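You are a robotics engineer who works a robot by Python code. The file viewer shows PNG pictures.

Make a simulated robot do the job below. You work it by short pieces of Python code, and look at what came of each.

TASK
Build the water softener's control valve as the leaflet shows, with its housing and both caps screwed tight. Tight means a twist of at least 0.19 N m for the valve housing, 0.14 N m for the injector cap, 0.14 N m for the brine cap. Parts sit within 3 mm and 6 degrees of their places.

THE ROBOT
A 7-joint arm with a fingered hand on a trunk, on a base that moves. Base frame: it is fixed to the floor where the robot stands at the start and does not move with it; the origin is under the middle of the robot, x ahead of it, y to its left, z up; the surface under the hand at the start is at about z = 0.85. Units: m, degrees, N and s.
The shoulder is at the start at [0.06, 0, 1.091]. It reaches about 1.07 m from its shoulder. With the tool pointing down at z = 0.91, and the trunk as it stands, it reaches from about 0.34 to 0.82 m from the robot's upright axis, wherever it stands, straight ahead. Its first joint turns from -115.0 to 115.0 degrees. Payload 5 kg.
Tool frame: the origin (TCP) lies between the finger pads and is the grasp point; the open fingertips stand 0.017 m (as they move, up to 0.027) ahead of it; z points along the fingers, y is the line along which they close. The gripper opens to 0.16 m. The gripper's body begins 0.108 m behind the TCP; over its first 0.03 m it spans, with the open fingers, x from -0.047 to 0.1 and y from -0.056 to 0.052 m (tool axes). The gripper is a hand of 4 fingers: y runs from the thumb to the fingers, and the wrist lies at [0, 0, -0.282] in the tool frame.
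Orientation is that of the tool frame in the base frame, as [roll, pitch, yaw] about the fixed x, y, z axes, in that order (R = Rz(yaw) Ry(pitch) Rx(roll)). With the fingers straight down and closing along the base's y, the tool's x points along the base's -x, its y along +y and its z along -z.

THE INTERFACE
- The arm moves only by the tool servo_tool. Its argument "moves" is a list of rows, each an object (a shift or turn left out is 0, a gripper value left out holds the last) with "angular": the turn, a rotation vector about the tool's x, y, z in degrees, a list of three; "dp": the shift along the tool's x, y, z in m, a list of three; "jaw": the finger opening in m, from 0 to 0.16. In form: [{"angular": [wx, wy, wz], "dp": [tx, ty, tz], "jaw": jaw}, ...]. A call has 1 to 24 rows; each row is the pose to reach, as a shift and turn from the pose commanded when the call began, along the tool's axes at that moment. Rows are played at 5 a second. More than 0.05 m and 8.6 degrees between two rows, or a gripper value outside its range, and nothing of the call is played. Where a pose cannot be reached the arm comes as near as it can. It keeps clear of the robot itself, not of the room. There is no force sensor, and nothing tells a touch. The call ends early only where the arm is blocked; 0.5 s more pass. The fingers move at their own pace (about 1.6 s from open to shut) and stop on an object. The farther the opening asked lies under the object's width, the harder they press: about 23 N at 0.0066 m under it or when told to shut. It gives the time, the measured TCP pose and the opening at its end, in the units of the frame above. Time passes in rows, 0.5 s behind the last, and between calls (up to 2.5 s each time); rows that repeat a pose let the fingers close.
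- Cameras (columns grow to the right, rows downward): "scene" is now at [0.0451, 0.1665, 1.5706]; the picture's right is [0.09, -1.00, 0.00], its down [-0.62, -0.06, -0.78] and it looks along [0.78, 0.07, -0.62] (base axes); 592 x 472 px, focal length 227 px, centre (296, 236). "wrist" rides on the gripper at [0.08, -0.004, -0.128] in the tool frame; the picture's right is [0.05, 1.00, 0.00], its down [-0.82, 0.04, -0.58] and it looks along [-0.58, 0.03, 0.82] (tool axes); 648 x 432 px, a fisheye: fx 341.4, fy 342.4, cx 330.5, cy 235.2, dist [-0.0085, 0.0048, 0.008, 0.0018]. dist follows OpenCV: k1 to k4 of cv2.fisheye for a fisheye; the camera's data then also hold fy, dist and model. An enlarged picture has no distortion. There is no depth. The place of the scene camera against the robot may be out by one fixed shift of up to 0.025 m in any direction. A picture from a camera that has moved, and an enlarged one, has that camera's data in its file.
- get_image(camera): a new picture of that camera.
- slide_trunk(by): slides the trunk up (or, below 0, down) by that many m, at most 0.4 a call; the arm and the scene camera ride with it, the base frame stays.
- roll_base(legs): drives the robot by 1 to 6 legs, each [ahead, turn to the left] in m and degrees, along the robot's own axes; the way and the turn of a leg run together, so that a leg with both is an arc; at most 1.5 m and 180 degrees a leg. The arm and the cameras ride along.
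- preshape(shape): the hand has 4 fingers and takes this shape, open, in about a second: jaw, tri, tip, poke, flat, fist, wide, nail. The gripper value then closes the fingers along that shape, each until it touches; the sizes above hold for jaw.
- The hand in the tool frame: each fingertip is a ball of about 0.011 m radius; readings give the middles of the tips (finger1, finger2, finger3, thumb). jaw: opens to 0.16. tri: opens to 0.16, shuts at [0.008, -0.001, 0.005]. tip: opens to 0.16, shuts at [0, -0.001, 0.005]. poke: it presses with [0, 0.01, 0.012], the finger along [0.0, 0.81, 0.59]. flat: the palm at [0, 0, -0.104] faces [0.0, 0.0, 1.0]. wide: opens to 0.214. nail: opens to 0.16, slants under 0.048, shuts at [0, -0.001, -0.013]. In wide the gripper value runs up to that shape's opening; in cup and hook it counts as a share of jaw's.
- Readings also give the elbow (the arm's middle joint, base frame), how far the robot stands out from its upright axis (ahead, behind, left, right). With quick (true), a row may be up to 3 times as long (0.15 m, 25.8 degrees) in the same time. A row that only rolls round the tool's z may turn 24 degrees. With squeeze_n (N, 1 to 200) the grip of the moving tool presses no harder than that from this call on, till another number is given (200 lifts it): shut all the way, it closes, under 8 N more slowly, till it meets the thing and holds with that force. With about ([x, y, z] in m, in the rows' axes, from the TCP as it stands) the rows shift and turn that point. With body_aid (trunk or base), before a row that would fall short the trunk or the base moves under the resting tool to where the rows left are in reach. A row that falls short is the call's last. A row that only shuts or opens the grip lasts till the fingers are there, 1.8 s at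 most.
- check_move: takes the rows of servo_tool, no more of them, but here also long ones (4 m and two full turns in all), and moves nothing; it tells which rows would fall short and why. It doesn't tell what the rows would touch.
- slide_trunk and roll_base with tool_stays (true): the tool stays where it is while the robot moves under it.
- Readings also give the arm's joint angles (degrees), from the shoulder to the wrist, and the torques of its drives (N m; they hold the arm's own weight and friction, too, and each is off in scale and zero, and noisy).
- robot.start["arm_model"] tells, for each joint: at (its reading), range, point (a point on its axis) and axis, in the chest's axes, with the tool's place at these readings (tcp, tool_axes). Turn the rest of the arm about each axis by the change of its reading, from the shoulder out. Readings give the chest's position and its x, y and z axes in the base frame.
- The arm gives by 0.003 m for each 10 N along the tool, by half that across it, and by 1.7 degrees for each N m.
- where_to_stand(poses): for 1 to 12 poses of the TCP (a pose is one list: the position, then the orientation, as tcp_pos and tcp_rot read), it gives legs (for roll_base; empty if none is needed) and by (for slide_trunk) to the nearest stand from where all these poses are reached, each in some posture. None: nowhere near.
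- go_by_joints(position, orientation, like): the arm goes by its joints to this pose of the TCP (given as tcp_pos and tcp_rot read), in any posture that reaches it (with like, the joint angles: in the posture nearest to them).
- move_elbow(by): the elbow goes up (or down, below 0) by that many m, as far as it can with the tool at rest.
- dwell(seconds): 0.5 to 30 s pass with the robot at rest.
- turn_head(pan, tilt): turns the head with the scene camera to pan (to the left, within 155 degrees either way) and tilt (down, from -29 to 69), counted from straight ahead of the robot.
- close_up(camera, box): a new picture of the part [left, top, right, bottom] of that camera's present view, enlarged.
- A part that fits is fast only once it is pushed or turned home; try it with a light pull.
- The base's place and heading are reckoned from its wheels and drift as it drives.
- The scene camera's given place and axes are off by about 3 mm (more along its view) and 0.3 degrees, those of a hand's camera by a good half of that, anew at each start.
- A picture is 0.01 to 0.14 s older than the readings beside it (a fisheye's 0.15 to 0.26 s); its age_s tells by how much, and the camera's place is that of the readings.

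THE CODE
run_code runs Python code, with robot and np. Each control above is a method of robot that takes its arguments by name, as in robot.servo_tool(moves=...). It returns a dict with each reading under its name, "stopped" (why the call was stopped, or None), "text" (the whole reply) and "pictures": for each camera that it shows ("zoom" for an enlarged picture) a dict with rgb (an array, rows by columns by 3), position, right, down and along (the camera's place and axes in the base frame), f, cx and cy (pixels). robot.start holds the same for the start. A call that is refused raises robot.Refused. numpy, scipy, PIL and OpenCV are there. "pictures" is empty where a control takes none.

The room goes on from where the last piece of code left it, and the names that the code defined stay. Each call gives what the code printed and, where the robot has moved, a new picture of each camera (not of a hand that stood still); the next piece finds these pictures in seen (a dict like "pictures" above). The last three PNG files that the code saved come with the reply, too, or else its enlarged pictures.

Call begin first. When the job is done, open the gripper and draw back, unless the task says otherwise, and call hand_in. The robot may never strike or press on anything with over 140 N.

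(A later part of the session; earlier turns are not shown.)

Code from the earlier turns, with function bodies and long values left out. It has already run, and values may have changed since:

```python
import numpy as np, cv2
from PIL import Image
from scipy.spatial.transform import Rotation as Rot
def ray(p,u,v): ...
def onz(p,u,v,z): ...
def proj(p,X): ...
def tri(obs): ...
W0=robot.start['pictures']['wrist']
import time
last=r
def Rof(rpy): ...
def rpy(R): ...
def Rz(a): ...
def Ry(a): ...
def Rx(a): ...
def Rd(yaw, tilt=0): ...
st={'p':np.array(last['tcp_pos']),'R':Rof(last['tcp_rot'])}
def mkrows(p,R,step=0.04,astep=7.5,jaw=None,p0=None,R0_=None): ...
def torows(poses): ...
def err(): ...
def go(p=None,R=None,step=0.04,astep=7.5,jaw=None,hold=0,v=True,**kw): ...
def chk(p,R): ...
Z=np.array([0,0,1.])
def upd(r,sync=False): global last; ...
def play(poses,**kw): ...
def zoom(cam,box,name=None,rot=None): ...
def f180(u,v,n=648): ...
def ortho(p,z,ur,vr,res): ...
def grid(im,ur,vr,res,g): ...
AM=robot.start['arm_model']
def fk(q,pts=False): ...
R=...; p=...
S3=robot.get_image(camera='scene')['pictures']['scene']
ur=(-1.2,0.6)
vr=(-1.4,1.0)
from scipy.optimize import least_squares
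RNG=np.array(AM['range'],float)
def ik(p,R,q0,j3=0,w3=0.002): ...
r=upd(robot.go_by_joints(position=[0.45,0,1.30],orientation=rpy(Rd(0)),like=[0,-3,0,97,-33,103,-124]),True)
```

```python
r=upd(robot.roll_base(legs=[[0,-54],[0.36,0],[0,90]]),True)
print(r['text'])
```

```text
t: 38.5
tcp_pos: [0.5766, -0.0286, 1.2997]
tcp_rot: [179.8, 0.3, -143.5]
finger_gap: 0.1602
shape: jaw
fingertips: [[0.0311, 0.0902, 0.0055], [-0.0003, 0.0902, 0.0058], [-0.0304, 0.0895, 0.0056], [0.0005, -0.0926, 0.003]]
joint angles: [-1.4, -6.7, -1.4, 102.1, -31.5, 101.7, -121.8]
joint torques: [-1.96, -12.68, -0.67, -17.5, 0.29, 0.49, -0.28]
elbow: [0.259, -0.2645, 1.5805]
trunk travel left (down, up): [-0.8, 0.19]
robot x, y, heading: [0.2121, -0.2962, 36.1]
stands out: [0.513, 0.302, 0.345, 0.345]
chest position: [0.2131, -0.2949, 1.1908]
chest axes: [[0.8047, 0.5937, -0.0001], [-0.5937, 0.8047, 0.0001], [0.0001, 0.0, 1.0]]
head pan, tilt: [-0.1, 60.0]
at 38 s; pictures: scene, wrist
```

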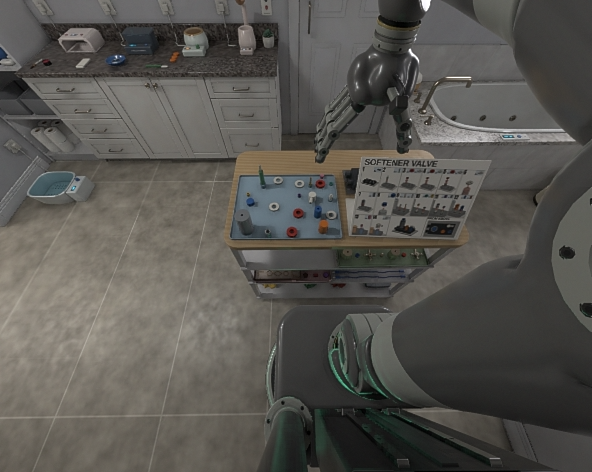

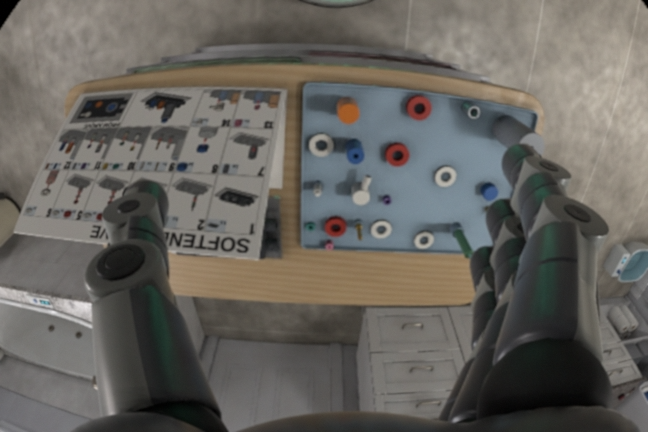

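```python
A=np.radians(36.3)
U=np.array([np.cos(A),np.sin(A),0]);V=np.array([-U[1],U[0],0])
def uv(X): X=np.array(X); return np.array([X@U,X@V,X[2]])
def xyz(u,v,z): return u*U+v*V+z*Z
W=seen['wrist'];S=seen['scene']
print('base',uv([0.2121,-0.2962,0]))
for z in (0,0.15,0.3): print(z,uv(onz(W,335,7,z)),uv(onz(W,335,47,z)),uv(onz(S,330,298,z)))
print(uv(onz(W,335,64,0.85)),uv(onz(S,330,247,0.85)))
z=zoom('scene',[420,160,490,215],'a.png')
z=zoom('scene',[385,175,480,240],'b.png')
```

```text
base [-0.0044 -0.3643  0.    ]
0 [ 0.2955 -0.3496  0.    ] [ 0.4626 -0.3393  0.    ] [ 0.4452 -0.4513  0.    ]
0.15 [ 0.3028 -0.3515  0.15  ] [ 0.4524 -0.3424  0.15  ] [ 0.4058 -0.429   0.15  ]
0.3 [ 0.3102 -0.3535  0.3   ] [ 0.4422 -0.3454  0.3   ] [ 0.3665 -0.4067  0.3   ]
[ 0.4339 -0.3548  0.85  ] [ 0.4196 -0.3394  0.85  ]
at 38 s; pictures: a.png, b.png
```

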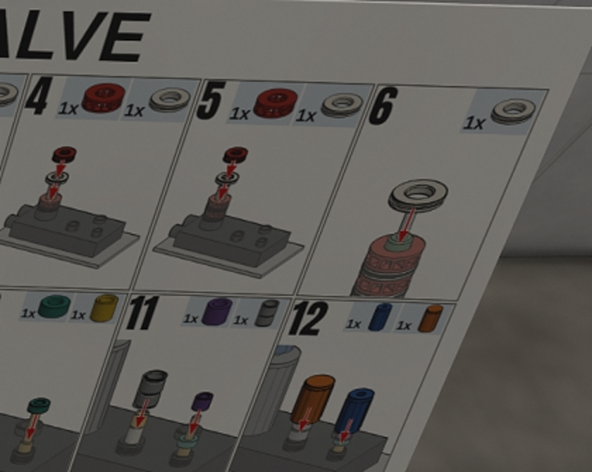

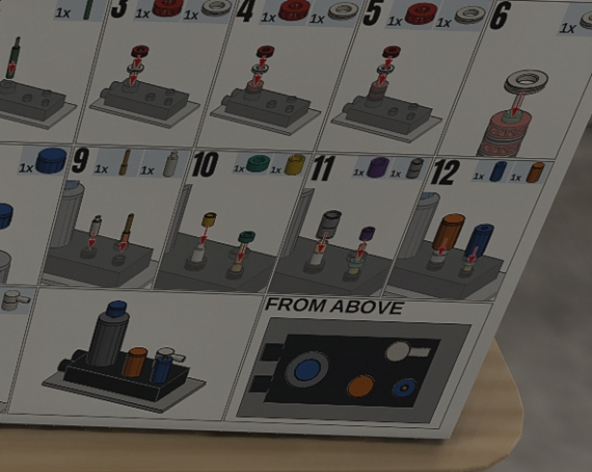

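```python
r=upd(robot.roll_base(legs=[[0.085,0]]),True)
print(r['robot x, y, heading'],uv(r['tcp_pos']))
H=36.3
def RD(yaw=0,tilt=0): return Rd(H+yaw,tilt)
def G(u,v,z,yaw=0,tilt=0,**kw): return go(xyz(u,v,z),RD(yaw,tilt),**kw)
def Q(): print('q',last['joint angles'],'elbow',uv(last['elbow']))
G(0.62,-0.36,1.27,-45);Q()
G(0.78,-0.47,1.18,-90);Q()
```

```text
[0.2776, -0.2463, 36.4] [ 0.5338 -0.3635  1.3001]
tcp [0.7135 0.0759 1.2693] err mm [ 0.7 -1.  -0.7] deg [ 0. -0. -0.] gap 0.1602
q [-1.3, 6.4, -1.0, 92.3, -29.7, 97.7, -74.5] elbow [ 0.2271 -0.3641  1.5709]
tcp [0.9064 0.0827 1.1781] err mm [-0.5 -0.3 -1.9] deg [-0.1  0.6 -0.2] gap 0.1602
q [4.0, 35.0, -9.5, 64.7, -24.0, 97.4, -42.3] elbow [ 0.3957 -0.3892  1.4874]
at 44 s; pictures: scene, wrist
```

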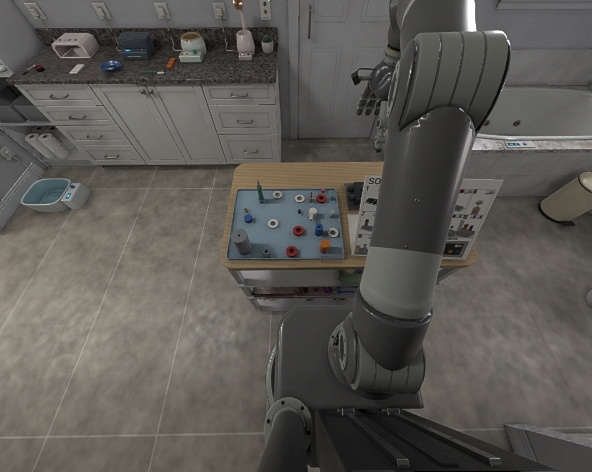

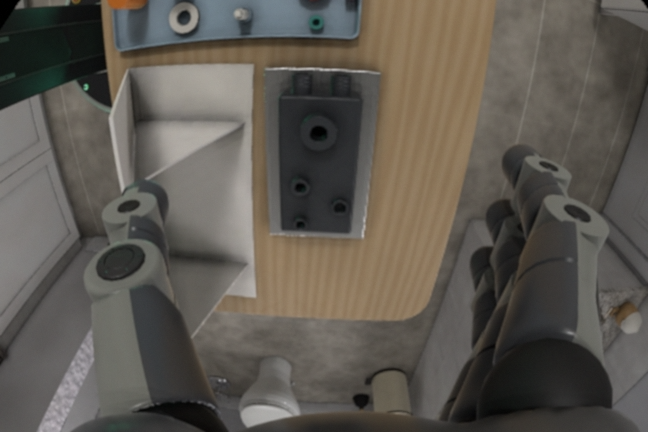

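```python
def mount(p,r):
    R=Rof(r['tcp_rot']);t=np.array(r['tcp_pos'])
    C=np.stack([p['right'],p['down'],p['along']],1)
    return R.T@(p['position']-t),R.T@C
print(mount(W0,robot.start)); print(mount(seen['wrist'],last))
def wide():
    r=robot.get_image(camera='wrist'); return r['pictures']['wrist']
r=robot.get_image(camera='wrist');print(r.keys(),r['text'])
r=robot.close_up(camera='wrist',box=[230,60,410,240]);print(r.keys(),r['text']);z=r['pictures']['zoom']
print({a:b for a,b in z.items() if a!='rgb'})
z=zoom('wrist',[280,95,355,170]);print({a:b for a,b in z.items() if a!='rgb'})
z=zoom('wrist',[280,165,355,240])
W=seen['wrist']
for n,(a,b) in dict(main=(318,132),inj=(300,186),brine=(300,223),drain=(340,206)).items(): print(n,uv(onz(W,a,b,0.90)))
```

```text
(array([ 0.0822, -0.0058, -0.1283]), array([[ 0.0488, -0.8151, -0.5774],
       [ 0.9989,  0.0402,  0.0277],
       [ 0.0007, -0.578 ,  0.816 ]]))
(array([ 0.0797, -0.0056, -0.1274]), array([[ 0.0536, -0.8144, -0.5778],
       [ 0.9986,  0.0437,  0.0312],
       [-0.0001, -0.5786,  0.8155]]))
dict_keys(['stopped', 'text', 'taken', 'pictures']) taken
dict_keys(['stopped', 'text', '3.18 times; it has an f, cx and cy of its own', 'pictures']) 3.18 times; it has an f, cx and cy of its own
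{'position': array([0.8562, 0.1439, 1.306 ]), 'right': array([ 0.7752,  0.6317, -0.0083]), 'down': array([ 0.521 , -0.6317,  0.5739]), 'along': array([ 0.3574, -0.4492, -0.8188]), 'f': 1086.4, 'cx': 363.9, 'cy': 632.3, 'age_s': 0.198}
{'position': array([0.8562, 0.1439, 1.306 ]), 'right': array([ 0.7752,  0.6317, -0.0083]), 'down': array([ 0.521 , -0.6317,  0.5739]), 'along': array([ 0.3574, -0.4492, -0.8188]), 'f': 2417.3, 'cx': 422.7, 'cy': 1086.9, 'age_s': 0.198}
main [ 0.763  -0.5216  0.9   ]
inj [ 0.7416 -0.5979  0.9   ]
brine [ 0.7418 -0.6567  0.9   ]
drain [ 0.7968 -0.6258  0.9   ]
at 44 s; pictures: 051_zoom.png, 052_zoom.png, 053_zoom.png
```

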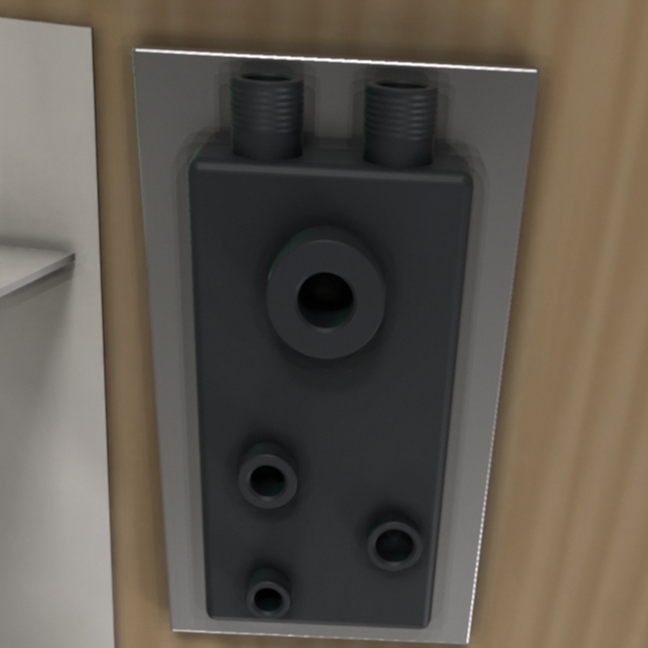

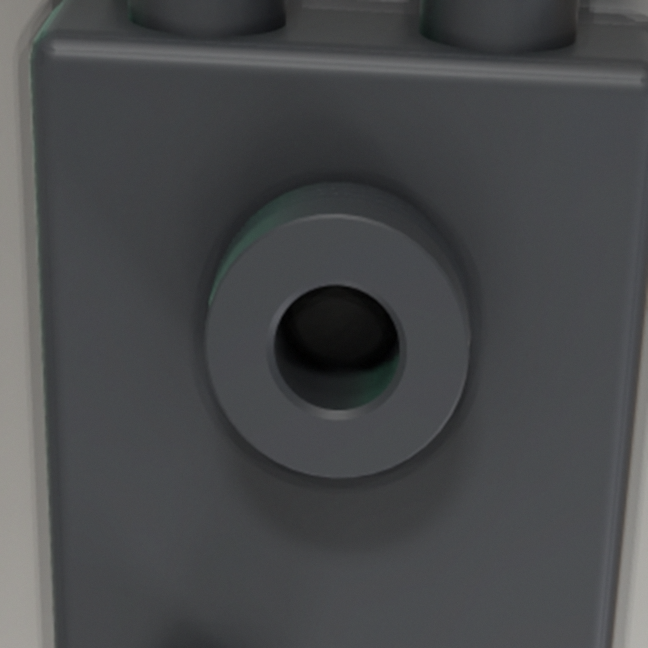

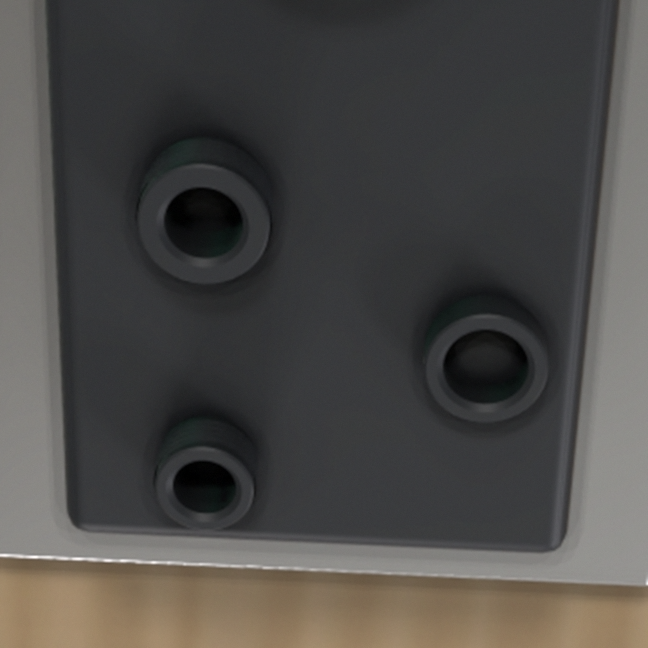

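```python
LOG=[]
def snap(boxes=(),tag=''):
    d={'tag':tag,'cmd':(st['p'].copy(),st['R'].copy()),'read':(np.array(last['tcp_pos']),Rof(last['tcp_rot'])),'q':list(last['joint angles']),'chest':(np.array(last['chest position']),np.array(last['chest axes']).T)}
    d['w']=wide(); d['z']=[zoom('wrist',b) for b in boxes]
    LOG.append(d); return d
def boxat(p,X,half):
    u,v=proj(p,X)[0]
    u=np.clip(u,half,648-half);v=np.clip(v,half,432-half)
    return [u-half,v-half,u+half,v+half]
snap(tag='body')
G(0.70,-0.2,1.2,-45,v=False)
G(0.55,-0.2,1.10,0);Q()
d=snap()
```

```text
Traceback (most recent call last):
  File "code18", line 12, in <module>
    G(0.70,-0.2,1.2,-45,v=False)
    ~^^^^^^^^^^^^^^^^^^^^^^^^^^^
TypeError: G() got multiple values for argument 'v'
at 44 s; pictures: none, as the robot has not moved
```

```python
def G(u_,v_,z_,yaw=0,tilt=0,**kw): return go(xyz(u_,v_,z_),RD(yaw,tilt),**kw)
G(0.70,-0.2,1.2,-45,v=False)
G(0.55,-0.2,1.10,0);Q()
d=snap()
```

```text
tcp [0.5623 0.1621 1.0985] err mm [ 0.6 -2.3 -1.5] deg [-0.2  0.1  0.5] gap 0.1602
q [-10.3, 7.8, 12.2, 116.5, -19.8, 65.7, -84.7] elbow [ 0.2281 -0.3379  1.5684]
at 47 s; pictures: scene, wrist
```

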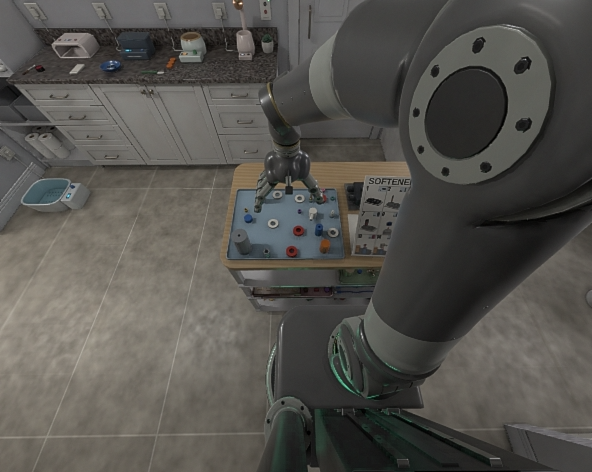

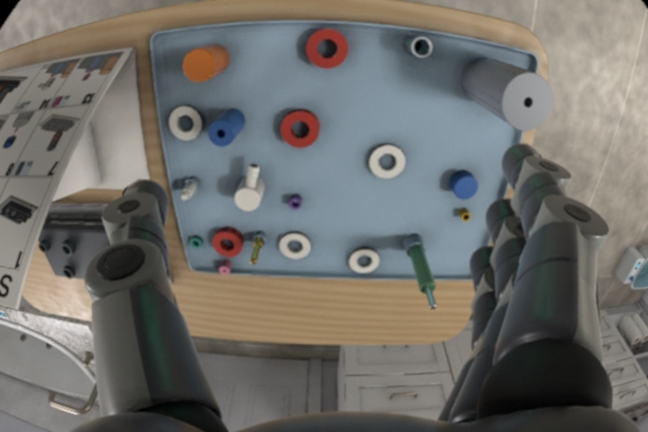

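```python
def tiles(ims,cols,name,scale=1.0):
    ims=[np.ascontiguousarray(i) for i in ims]
    h=max(i.shape[0] for i in ims);w=max(i.shape[1] for i in ims)
    rows=(len(ims)+cols-1)//cols
    M=np.zeros((rows*h,cols*w,3),np.uint8)
    for k,i in enumerate(ims): M[(k//cols)*h:(k//cols)*h+i.shape[0],(k%cols)*w:(k%cols)*w+i.shape[1]]=i
    if scale!=1: M=cv2.resize(M,None,fx=scale,fy=scale,interpolation=cv2.INTER_AREA)
    Image.fromarray(M).save(name)
def up(p): return p['rgb'][::-1,::-1]
zz=[zoom('wrist',b) for b in ([180,205,280,285],[170,150,280,230],[160,90,260,160],[380,222,460,315])]
tiles([up(p) for p in zz],2,'a.png')
zz=[zoom('wrist',b) for b in ([270,95,330,160],[355,130,420,195],[435,160,495,230],[395,20,450,75])]
tiles([up(p) for p in zz],2,'b.png')
```

```text
at 47 s; pictures: a.png, b.png
```

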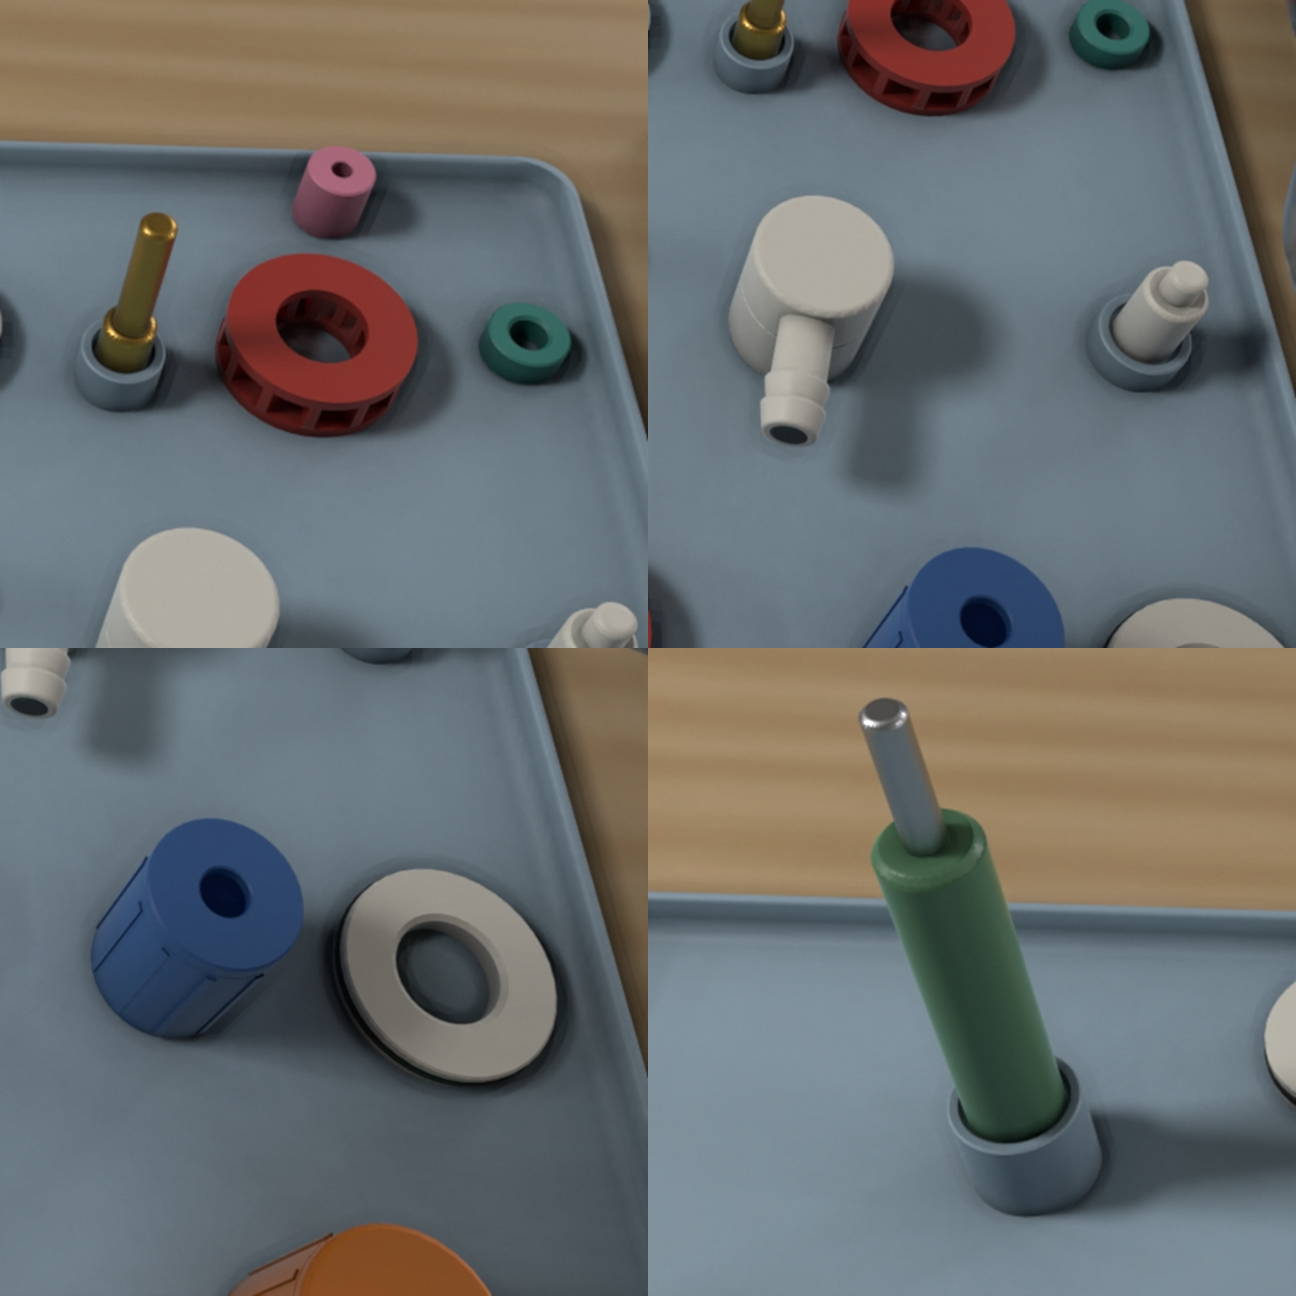

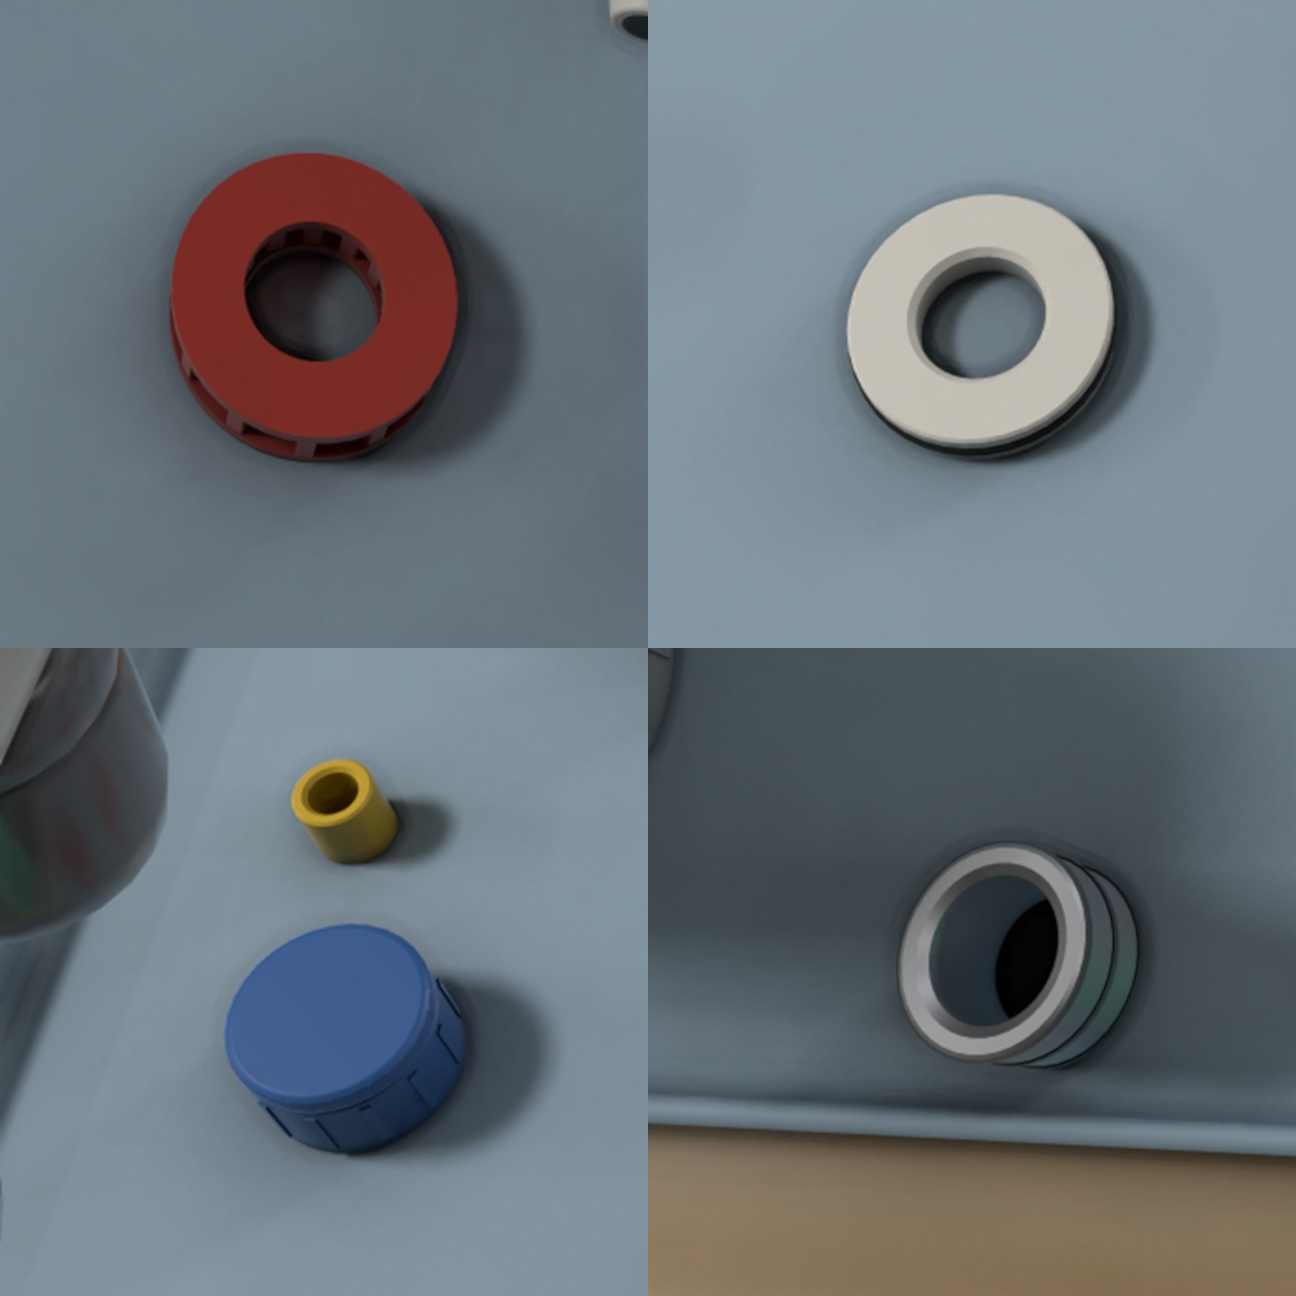

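```python
W=LOG[-1]['w']
ring0={'r1':((326,47),.865),'r2':((299,129),.865),'r3':((227,242),.865),'s1':((184,122),.858),'s2':((386,161),.858),'s3':((294,245),.858),'s4':((363,260),.858)}
ring0={k:onz(W,*a,z) for k,(a,z) in ring0.items()}
for k in ring0: print(k,uv(ring0[k]))
def look(X,rad,minhalf=0):
    # zoom on a 3D point with given metric half size
    p=wide.cur
    dist=np.linalg.norm(X-p['position']); half=max(rad/dist*341,minhalf,8)
    return zoom('wrist',boxat(p,X,min(half,200)))
def snap(objs={},tag='',rad=0.03):
    d={'tag':tag,'cmd':(st['p'].copy(),st['R'].copy()),'read':(np.array(last['tcp_pos']),Rof(last['tcp_rot'])),'q':list(last['joint angles']),'chest':(np.array(last['chest position']),np.array(last['chest axes']).T)}
    d['w']=wide.cur=wide(); d['z']={}
    for k,X in objs.items():
        u,v=proj(d['w'],X)[0]
        if 140<u<505 and 25<v<380: d['z'][k]=look(X,rad)
    LOG.append(d); return d
t0=time.time()
CAL=[snap(ring0)]
for (u_,v_,z_,yaw) in [(0.60,-0.17,1.04,0),(0.68,-0.17,1.04,0),(0.66,-0.17,1.04,40),(0.66,-0.17,1.06,-45),(0.64,-0.17,1.04,-90),(0.64,-0.1,1.12,-90)]:
    G(u_,v_,z_,yaw,hold=2);Q(); CAL.append(snap(ring0))
print(time.time()-t0)
tiles([d['w']['rgb'] for d in CAL],3,'a.png',0.6)
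```

```text
r1 [ 0.4888 -0.2092  0.865 ]
r2 [ 0.5806 -0.2338  0.865 ]
r3 [ 0.7397 -0.3305  0.865 ]
s1 [ 0.5743 -0.3711  0.858 ]
s2 [ 0.6155 -0.1317  0.858 ]
s3 [ 0.7442 -0.2389  0.858 ]
s4 [ 0.7647 -0.1425  0.858 ]
tcp [0.5835 0.2166 1.0389] err mm [-0.7 -1.6 -1.1] deg [-0.2  0.3  0.1] gap 0.1602
q [-12.6, 20.2, 12.1, 109.7, -21.1, 59.5, -78.7] elbow [ 0.3072 -0.3176  1.5404]
tcp [0.649  0.2648 1.0388] err mm [ 0.3 -0.8 -1.2] deg [-0.3  0.4  0.3] gap 0.1602
q [-11.4, 29.8, 11.0, 94.8, -24.4, 66.2, -83.7] elbow [ 0.3635 -0.3113  1.5106]
tcp [0.6325 0.253  1.0399] err mm [-0.1 -0.7 -0.1] deg [-0.1 -0.2  0.1] gap 0.1602
q [-5.5, 28.0, 19.5, 98.9, -28.8, 64.6, -118.3] elbow [ 0.3542 -0.3281  1.5162]
tcp [0.633  0.2522 1.0592] err mm [ 0.4 -1.5 -0.8] deg [0.1 0.2 0.1] gap 0.1602
q [-19.0, 25.3, 1.8, 98.1, -18.8, 66.4, -42.2] elbow [ 0.3317 -0.2994  1.5235]
tcp [0.616  0.2422 1.0394] err mm [-0.4  0.3 -0.6] deg [ 0.1  0.1 -0.1] gap 0.1602
q [-26.5, 24.5, -6.5, 102.8, -13.1, 61.9, 1.7] elbow [ 0.3208 -0.2797  1.528 ]
tcp [0.5764 0.2975 1.1199] err mm [ 1.4 -0.8 -0.1] deg [ 0.1 -0.1  0.1] gap 0.1602
q [-32.0, 23.4, -5.3, 91.6, -19.3, 76.8, 4.5] elbow [ 0.3082 -0.2664  1.53  ]
60.06029295921326
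at 57 s; pictures: scene, wrist, a.png
```

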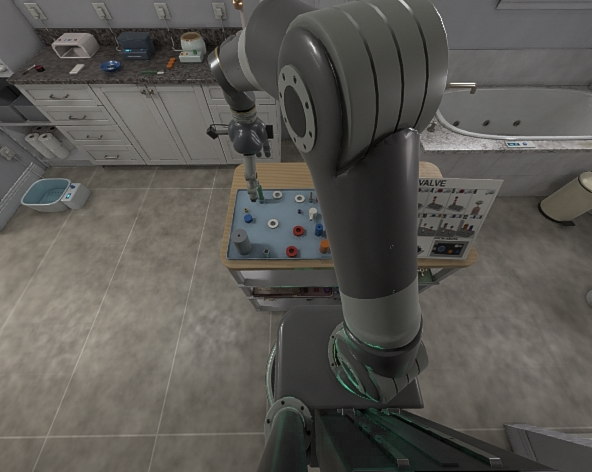

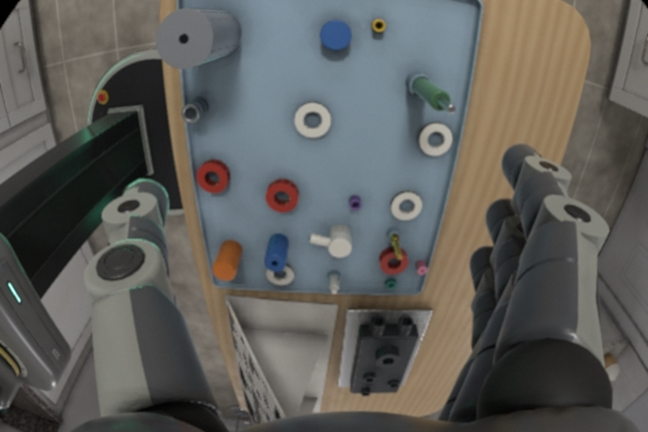

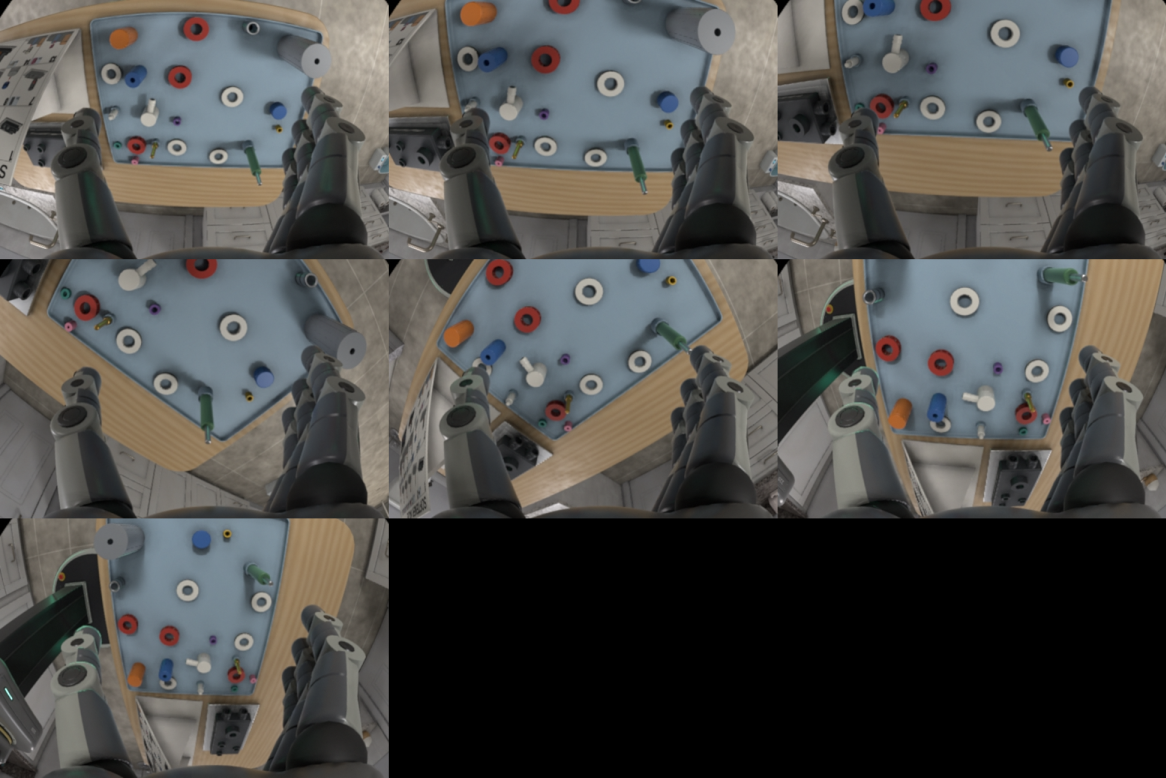

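```python
for (u_,v_,z_,yaw,tl) in [(0.66,-0.15,1.05,-135,0),(0.68,-0.17,1.04,-180,0),(0.70,-0.17,1.10,-180,0),(0.66,-0.19,1.08,-225,0),(0.66,-0.17,1.08,-180,15),(0.64,-0.15,1.08,-90,-15),(0.62,-0.17,1.06,-45,20)]:
    G(u_,v_,z_,yaw,tl,hold=2);Q(); CAL.append(snap(ring0))
tiles([d['w']['rgb'] for d in CAL[7:]],3,'a.png',0.6)
for d in CAL:
    p=d['w'];C=np.stack([p['right'],p['down'],p['along']],1)
    out=[]
    for key in ('cmd','read'):
        t,R=d[key]; out+= [np.round(1000*R.T@(p['position']-t),1),np.round(Rot.from_matrix(R.T@C).as_euler('zyx',degrees=True),2)]
    print(*out)
```

```text
tcp [0.6213 0.2688 1.0484] err mm [ 0.6 -1.  -1.6] deg [-0.2  0.2 -0.1] gap 0.1602
q [-33.3, 27.7, -14.2, 96.9, -10.0, 66.5, 43.2] elbow [ 0.3269 -0.2556  1.5165]
tcp [0.6491 0.264  1.0388] err mm [ 0.4 -1.6 -1.2] deg [-0.3  0.2 -0.1] gap 0.1602
q [-38.0, 31.2, -24.2, 95.0, -3.8, 67.1, 80.6] elbow [ 0.337  -0.2348  1.5007]
tcp [0.6646 0.2755 1.1012] err mm [-0.2 -1.9  1.2] deg [-0.3  0.2 -0.1] gap 0.1602
q [-37.1, 29.9, -24.9, 87.3, -8.7, 77.9, 77.6] elbow [ 0.3324 -0.2421  1.5091]
tcp [0.6443 0.2368 1.0798] err mm [-0.1 -0.8 -0.2] deg [-0.1  0.  -0. ] gap 0.1602
q [-46.3, 26.9, -35.7, 98.2, -2.2, 71.3, 120.1] elbow [ 0.2975 -0.231   1.5219]
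tcp [0.6323 0.2536 1.0803] err mm [-0.3 -0.1  0.3] deg [-0.2 -0.2  0.2] gap 0.1602
q [-32.5, 35.8, -21.3, 81.9, -13.1, 95.6, 69.5] elbow [ 0.368  -0.238   1.4835]
tcp [0.6038 0.2577 1.0782] err mm [-0.8 -0.3 -1.8] deg [-0.2 -0.2  0.3] gap 0.1602
q [-15.8, 20.0, 0.1, 104.5, 1.3, 61.9, -11.5] elbow [ 0.3025 -0.3175  1.5378]
tcp [0.6009 0.2292 1.0579] err mm [ 0.6 -0.8 -2.1] deg [-0.3  0.1  0.1] gap 0.1602
q [-34.0, 18.3, -1.7, 111.7, -40.8, 57.0, -11.1] elbow [ 0.2776 -0.275   1.5471]
[  83.4   -6.5 -127.7] [ 85.84 -34.94  -2.48] [  83.    -3.8 -128.9] [ 86.44 -35.16  -2.24]
[  82.3   -4.4 -126.9] [ 86.15 -34.74  -2.24] [  81.7   -3.4 -127.4] [ 86.26 -35.14  -2.18]
[  82.3   -4.9 -127.4] [ 86.12 -34.85  -2.28] [  83.3   -3.6 -127.9] [ 86.46 -35.36  -2.09]
[  81.6   -2.4 -127.5] [ 86.38 -34.98  -1.97] [  81.1   -2.6 -127.5] [ 86.5  -35.08  -2.1 ]
[  81.    -6.9 -126.2] [ 86.31 -35.03  -2.18] [  82.2   -5.1 -126.7] [ 86.42 -35.23  -2.01]
[  80.2   -5.5 -127.8] [ 86.21 -35.11  -2.17] [  79.9   -5.5 -128.3] [ 86.08 -35.2   -2.24]
[  79.9   -4.8 -126.9] [ 86.24 -35.15  -2.17] [  81.4   -5.1 -127. ] [ 86.36 -35.15  -2.  ]
[  77.1   -3.7 -127. ] [ 86.5  -35.29  -1.73] [  77.6   -5.  -128.9] [ 86.38 -35.09  -2.  ]
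[  78.6   -3.1 -128.2] [ 86.47 -35.48  -2.2 ] [  78.5   -4.5 -129.8] [ 86.36 -35.17  -2.16]
[  78.6   -1.1 -128.2] [ 86.23 -35.43  -2.32] [  79.2   -2.4 -127.4] [ 86.13 -35.12  -2.28]
[  79.8   -2.5 -127. ] [ 86.27 -35.13  -2.24] [  79.8   -3.1 -127.2] [ 86.27 -35.13  -2.14]
[  79.7   -4.  -126.4] [ 86.3  -35.37  -2.37] [  80.1   -3.1 -126.2] [ 86.42 -35.37  -1.97]
[  79.3   -7.1 -126.8] [ 85.94 -35.33  -2.22] [  78.9   -6.1 -129. ] [ 86.31 -35.04  -2.08]
[  80.5   -5.7 -127.1] [ 86.17 -35.09  -2.  ] [  80.7   -5.2 -129.2] [ 86.39 -35.2   -2.1 ]
at 71 s; pictures: scene, wrist, a.png
```

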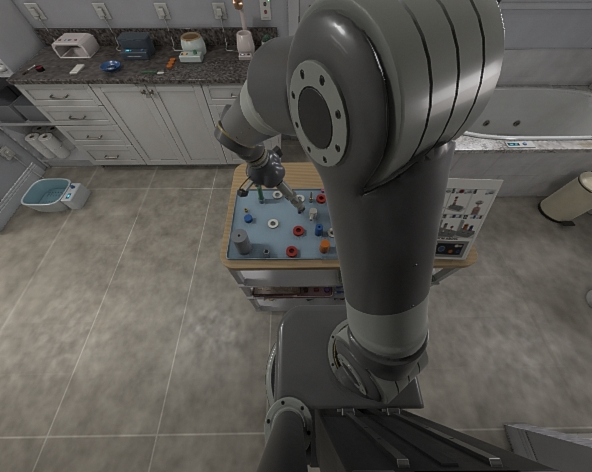

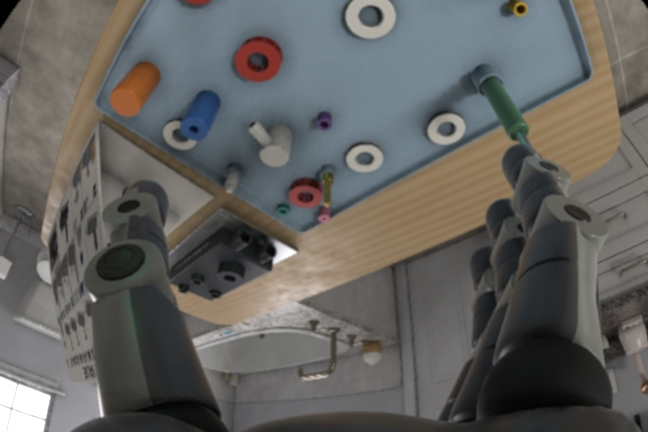

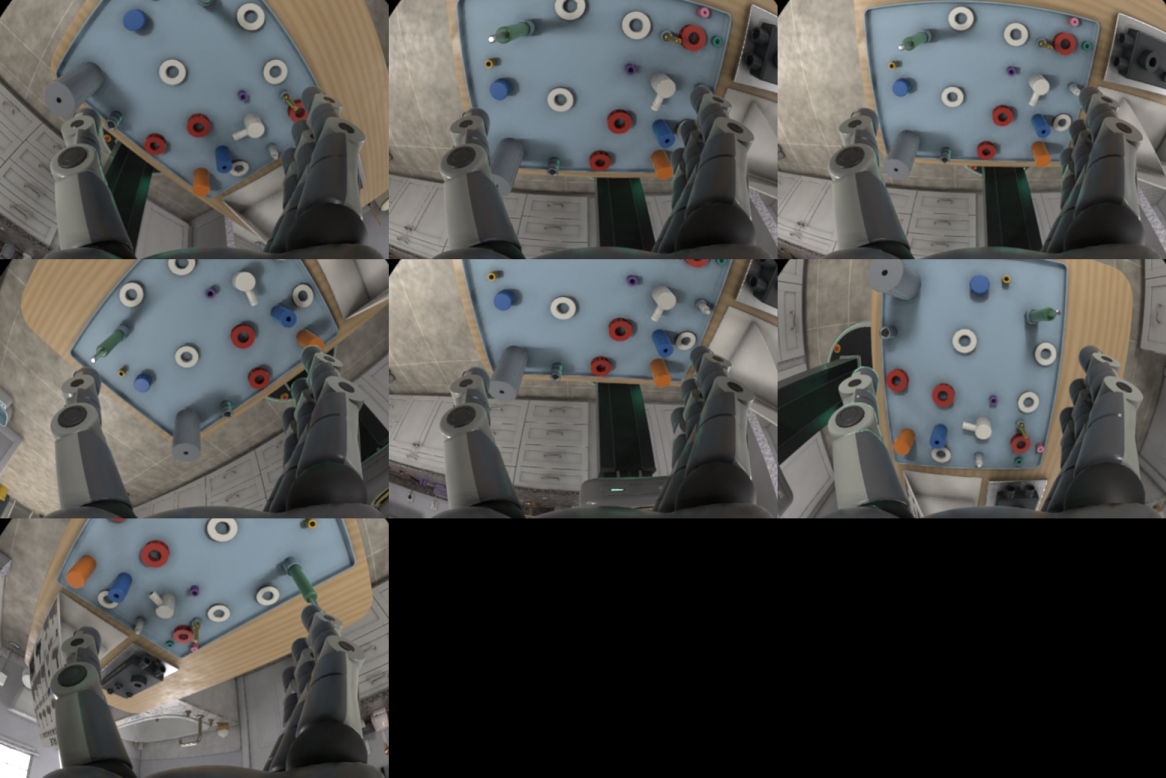

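```python
def rect(p,c,half,res=0.0001):
    n=int(round(half/res)); a=np.arange(-n,n+1)*res
    uu,vv=np.meshgrid(-a,-a,indexing='ij')
    X=np.array(c)+uu[...,None]*U+vv[...,None]*V
    px=proj(p,X.reshape(-1,3)).reshape(len(a),len(a),2).astype(np.float32)+np.float32(PXO)
    return cv2.remap(p['rgb'],px[...,0],px[...,1],cv2.INTER_LINEAR),n
PXO=-0.5  # pixel centre convention
def circfit(P,w=None):
    def f(x): return np.hypot(P[:,0]-x[0],P[:,1]-x[1])-x[2]
    c=P.mean(0);x0=[c[0],c[1],np.hypot(*(P-c).T).mean()]
    s=least_squares(f,x0,loss='cauchy',f_scale=1.5); s=least_squares(f,s.x,loss='cauchy',f_scale=0.7)
    return s.x,np.mean(np.abs(f(s.x))<1.5)
def ringfit(p,c,kind):
    im,n=rect(p,c,0.028); f=cv2.GaussianBlur(im.astype(np.float32),(0,0),1.0)
    if kind=='r': m=(f[...,0]>1.8*f[...,1])&(f[...,0]>50)
    else: m=(f[...,0]>f[...,2]+3)&(f[...,1]>0.88*f[...,0])&(f[...,0]>110)
    nl,lab,stt,cen=cv2.connectedComponentsWithStats(m.astype(np.uint8))
    if nl<2: return None
    k=1+np.argmax(stt[1:,4]); cx,cy=cen[k]
    for it in range(2):
        th=np.linspace(0,2*np.pi,120,endpoint=False); rr=np.arange(50,240,0.5)
        xs=(cx+np.cos(th)[:,None]*rr).astype(np.float32);ys=(cy+np.sin(th)[:,None]*rr).astype(np.float32)
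        pr=cv2.remap(f,xs,ys,cv2.INTER_LINEAR); i0=np.argmin(abs(rr-138))
        g=np.linalg.norm(np.gradient(pr,axis=1),axis=2)
        Po=[];Pi=[]
        for a in range(len(th)):
            dev=np.linalg.norm(pr[a]-pr[a,i0],axis=1)
            for sgn,L in ((1,Po),(-1,Pi)):
                i=i0
                while 2<i<len(rr)-3 and dev[i]<9: i+=sgn
                while 2<i<len(rr)-3 and g[a,i+sgn]>g[a,i]: i+=sgn
                L.append((xs[a,i],ys[a,i]))
        o,qo=circfit(np.array(Po,float));i_,qi=circfit(np.array(Pi,float))
        cx,cy=o[:2]
    vis=im.copy()
    for x in (o,i_): cv2.circle(vis,(int(x[0]*16),int(x[1]*16)),int(x[2]*16),(0,255,0),1,cv2.LINE_AA,4)
    return dict(o=o,i=i_,qo=qo,qi=qi,vis=vis,X=np.array(c)+(n-o[1])*1e-4*U+(n-o[0])*1e-4*V)
FIT={};vis=[]
for j,d in enumerate(CAL):
    for k,p in d['z'].items():
        F=ringfit(p,ring0[k],k[0])
        if F is None: continue
        FIT[j,k]=F;vis.append(F['vis'])
for k in ('r2','s2','s3'):
    for j in range(len(CAL)):
        if (j,k) in FIT:
            F=FIT[j,k];print(k,j,np.round(uv(F['X'])*1000,1),np.round([F['o'][2]/10,F['i'][2]/10,F['qo'],F['qi']],2),np.round((F['o']-F['i'])[:2]/10,2))
tiles(vis[:24],6,'a.png',0.4)
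```

```text
r2 0 [ 582.  -232.3  865. ] [21.32 10.47  0.97  0.96] [0.02 0.03]
r2 1 [ 584.7 -232.9  865. ] [21.31 10.48  0.98  0.99] [0. 0.]
r2 4 [ 584.1 -235.2  865. ] [21.33 10.49  1.    0.97] [ 0.01 -0.01]
r2 5 [ 584.2 -234.5  865. ] [21.43 10.53  0.99  0.97] [-0.   -0.01]
r2 6 [ 584.3 -235.2  865. ] [21.41 10.5   0.98  0.96] [-0.01 -0.02]
r2 7 [ 582.4 -234.8  865. ] [21.4  10.52  0.98  0.96] [ 0.01 -0.04]
r2 8 [ 581.7 -233.7  865. ] [21.5  10.58  0.98  0.98] [-0.   -0.03]
r2 9 [ 581.5 -235.5  865. ] [21.47 10.55  0.98  0.95] [ 0.02 -0.04]
r2 10 [ 584.9 -232.4  865. ] [21.37 10.5   0.97  0.94] [ 0.   -0.02]
r2 11 [ 582.3 -232.6  865. ] [21.41 10.53  0.98  0.97] [ 0.01 -0.04]
r2 12 [ 583.4 -234.3  865. ] [21.36 10.48  0.99  0.95] [ 0.   -0.01]
r2 13 [ 586.1 -237.1  865. ] [21.46 10.55  0.99  0.97] [0.   0.02]
s2 0 [ 617.4 -129.3  858. ] [21.02 11.36  0.71  0.5 ] [ 0.37 -0.05]
s2 1 [ 621.4 -130.5  858. ] [21.05 11.71  0.74  0.74] [-0.04 -0.15]
s2 2 [ 620.9 -129.6  858. ] [21.06 11.7   0.77  0.76] [-0.19 -0.08]
s2 3 [ 621.3 -129.   858. ] [21.12 11.76  0.82  0.78] [-0.17 -0.06]
s2 4 [ 620.7 -133.2  858. ] [21.07 11.7   0.72  0.82] [ 0.06 -0.23]
s2 5 [ 620.4 -132.1  858. ] [21.18 11.75  0.67  0.78] [ 0.19 -0.21]
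s2 6 [ 620.7 -132.7  858. ] [21.44 11.74  0.68  0.76] [-0.21 -0.07]
s2 7 [ 618.1 -132.4  858. ] [21.08 11.75  0.59  0.74] [0.09 0.13]
s2 8 [ 617.7 -130.5  858. ] [21.2  11.81  0.72  0.78] [-0.12  0.08]
s2 9 [ 617.4 -132.4  858. ] [21.18 11.77  0.66  0.73] [-0.12  0.06]
s2 10 [ 620.7 -129.3  858. ] [21.1  11.75  0.87  0.72] [-0.14  0.04]
s2 11 [ 618.4 -130.   858. ] [21.1  11.76  0.73  0.78] [-0.11  0.05]
s2 12 [ 619.4 -131.9  858. ] [21.36 11.7   0.82  0.77] [ 0.03 -0.04]
s3 0 [ 747.7 -237.3  858. ] [20.93 11.47  0.62  0.59] [0.18 0.11]
s3 1 [ 750.8 -240.2  858. ] [21.01 11.57  0.68  0.62] [0.06 0.1 ]
s3 2 [ 750.7 -239.4  858. ] [21.11 11.72  0.71  0.67] [-0.02 -0.1 ]
s3 3 [ 750.9 -239.3  858. ] [21.11 11.76  0.74  0.78] [-0.06 -0.12]
s3 4 [ 750.  -242.8  858. ] [21.05 11.48  0.64  0.5 ] [0.01 0.16]
s3 5 [ 750.4 -241.6  858. ] [21.11 11.77  0.67  0.7 ] [ 0.08 -0.1 ]
s3 6 [ 749.9 -242.6  858. ] [21.39 11.74  0.71  0.6 ] [-0.27  0.19]
s3 7 [ 748.3 -242.   858. ] [21.1  11.75  0.65  0.85] [ 0.14 -0.09]
s3 8 [ 748.  -241.3  858. ] [21.2  11.8   0.61  0.84] [ 0.27 -0.01]
s3 9 [ 747.7 -242.4  858. ] [21.48 11.77  0.59  0.82] [-0.14 -0.05]
s3 12 [ 749.  -241.1  858. ] [21.37 11.75  0.67  0.81] [-0.15  0.15]
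s3 13 [ 753.2 -244.6  858. ] [21.17 11.74  0.51  0.63] [-0.09 -0.05]
at 71 s; pictures: a.png
```

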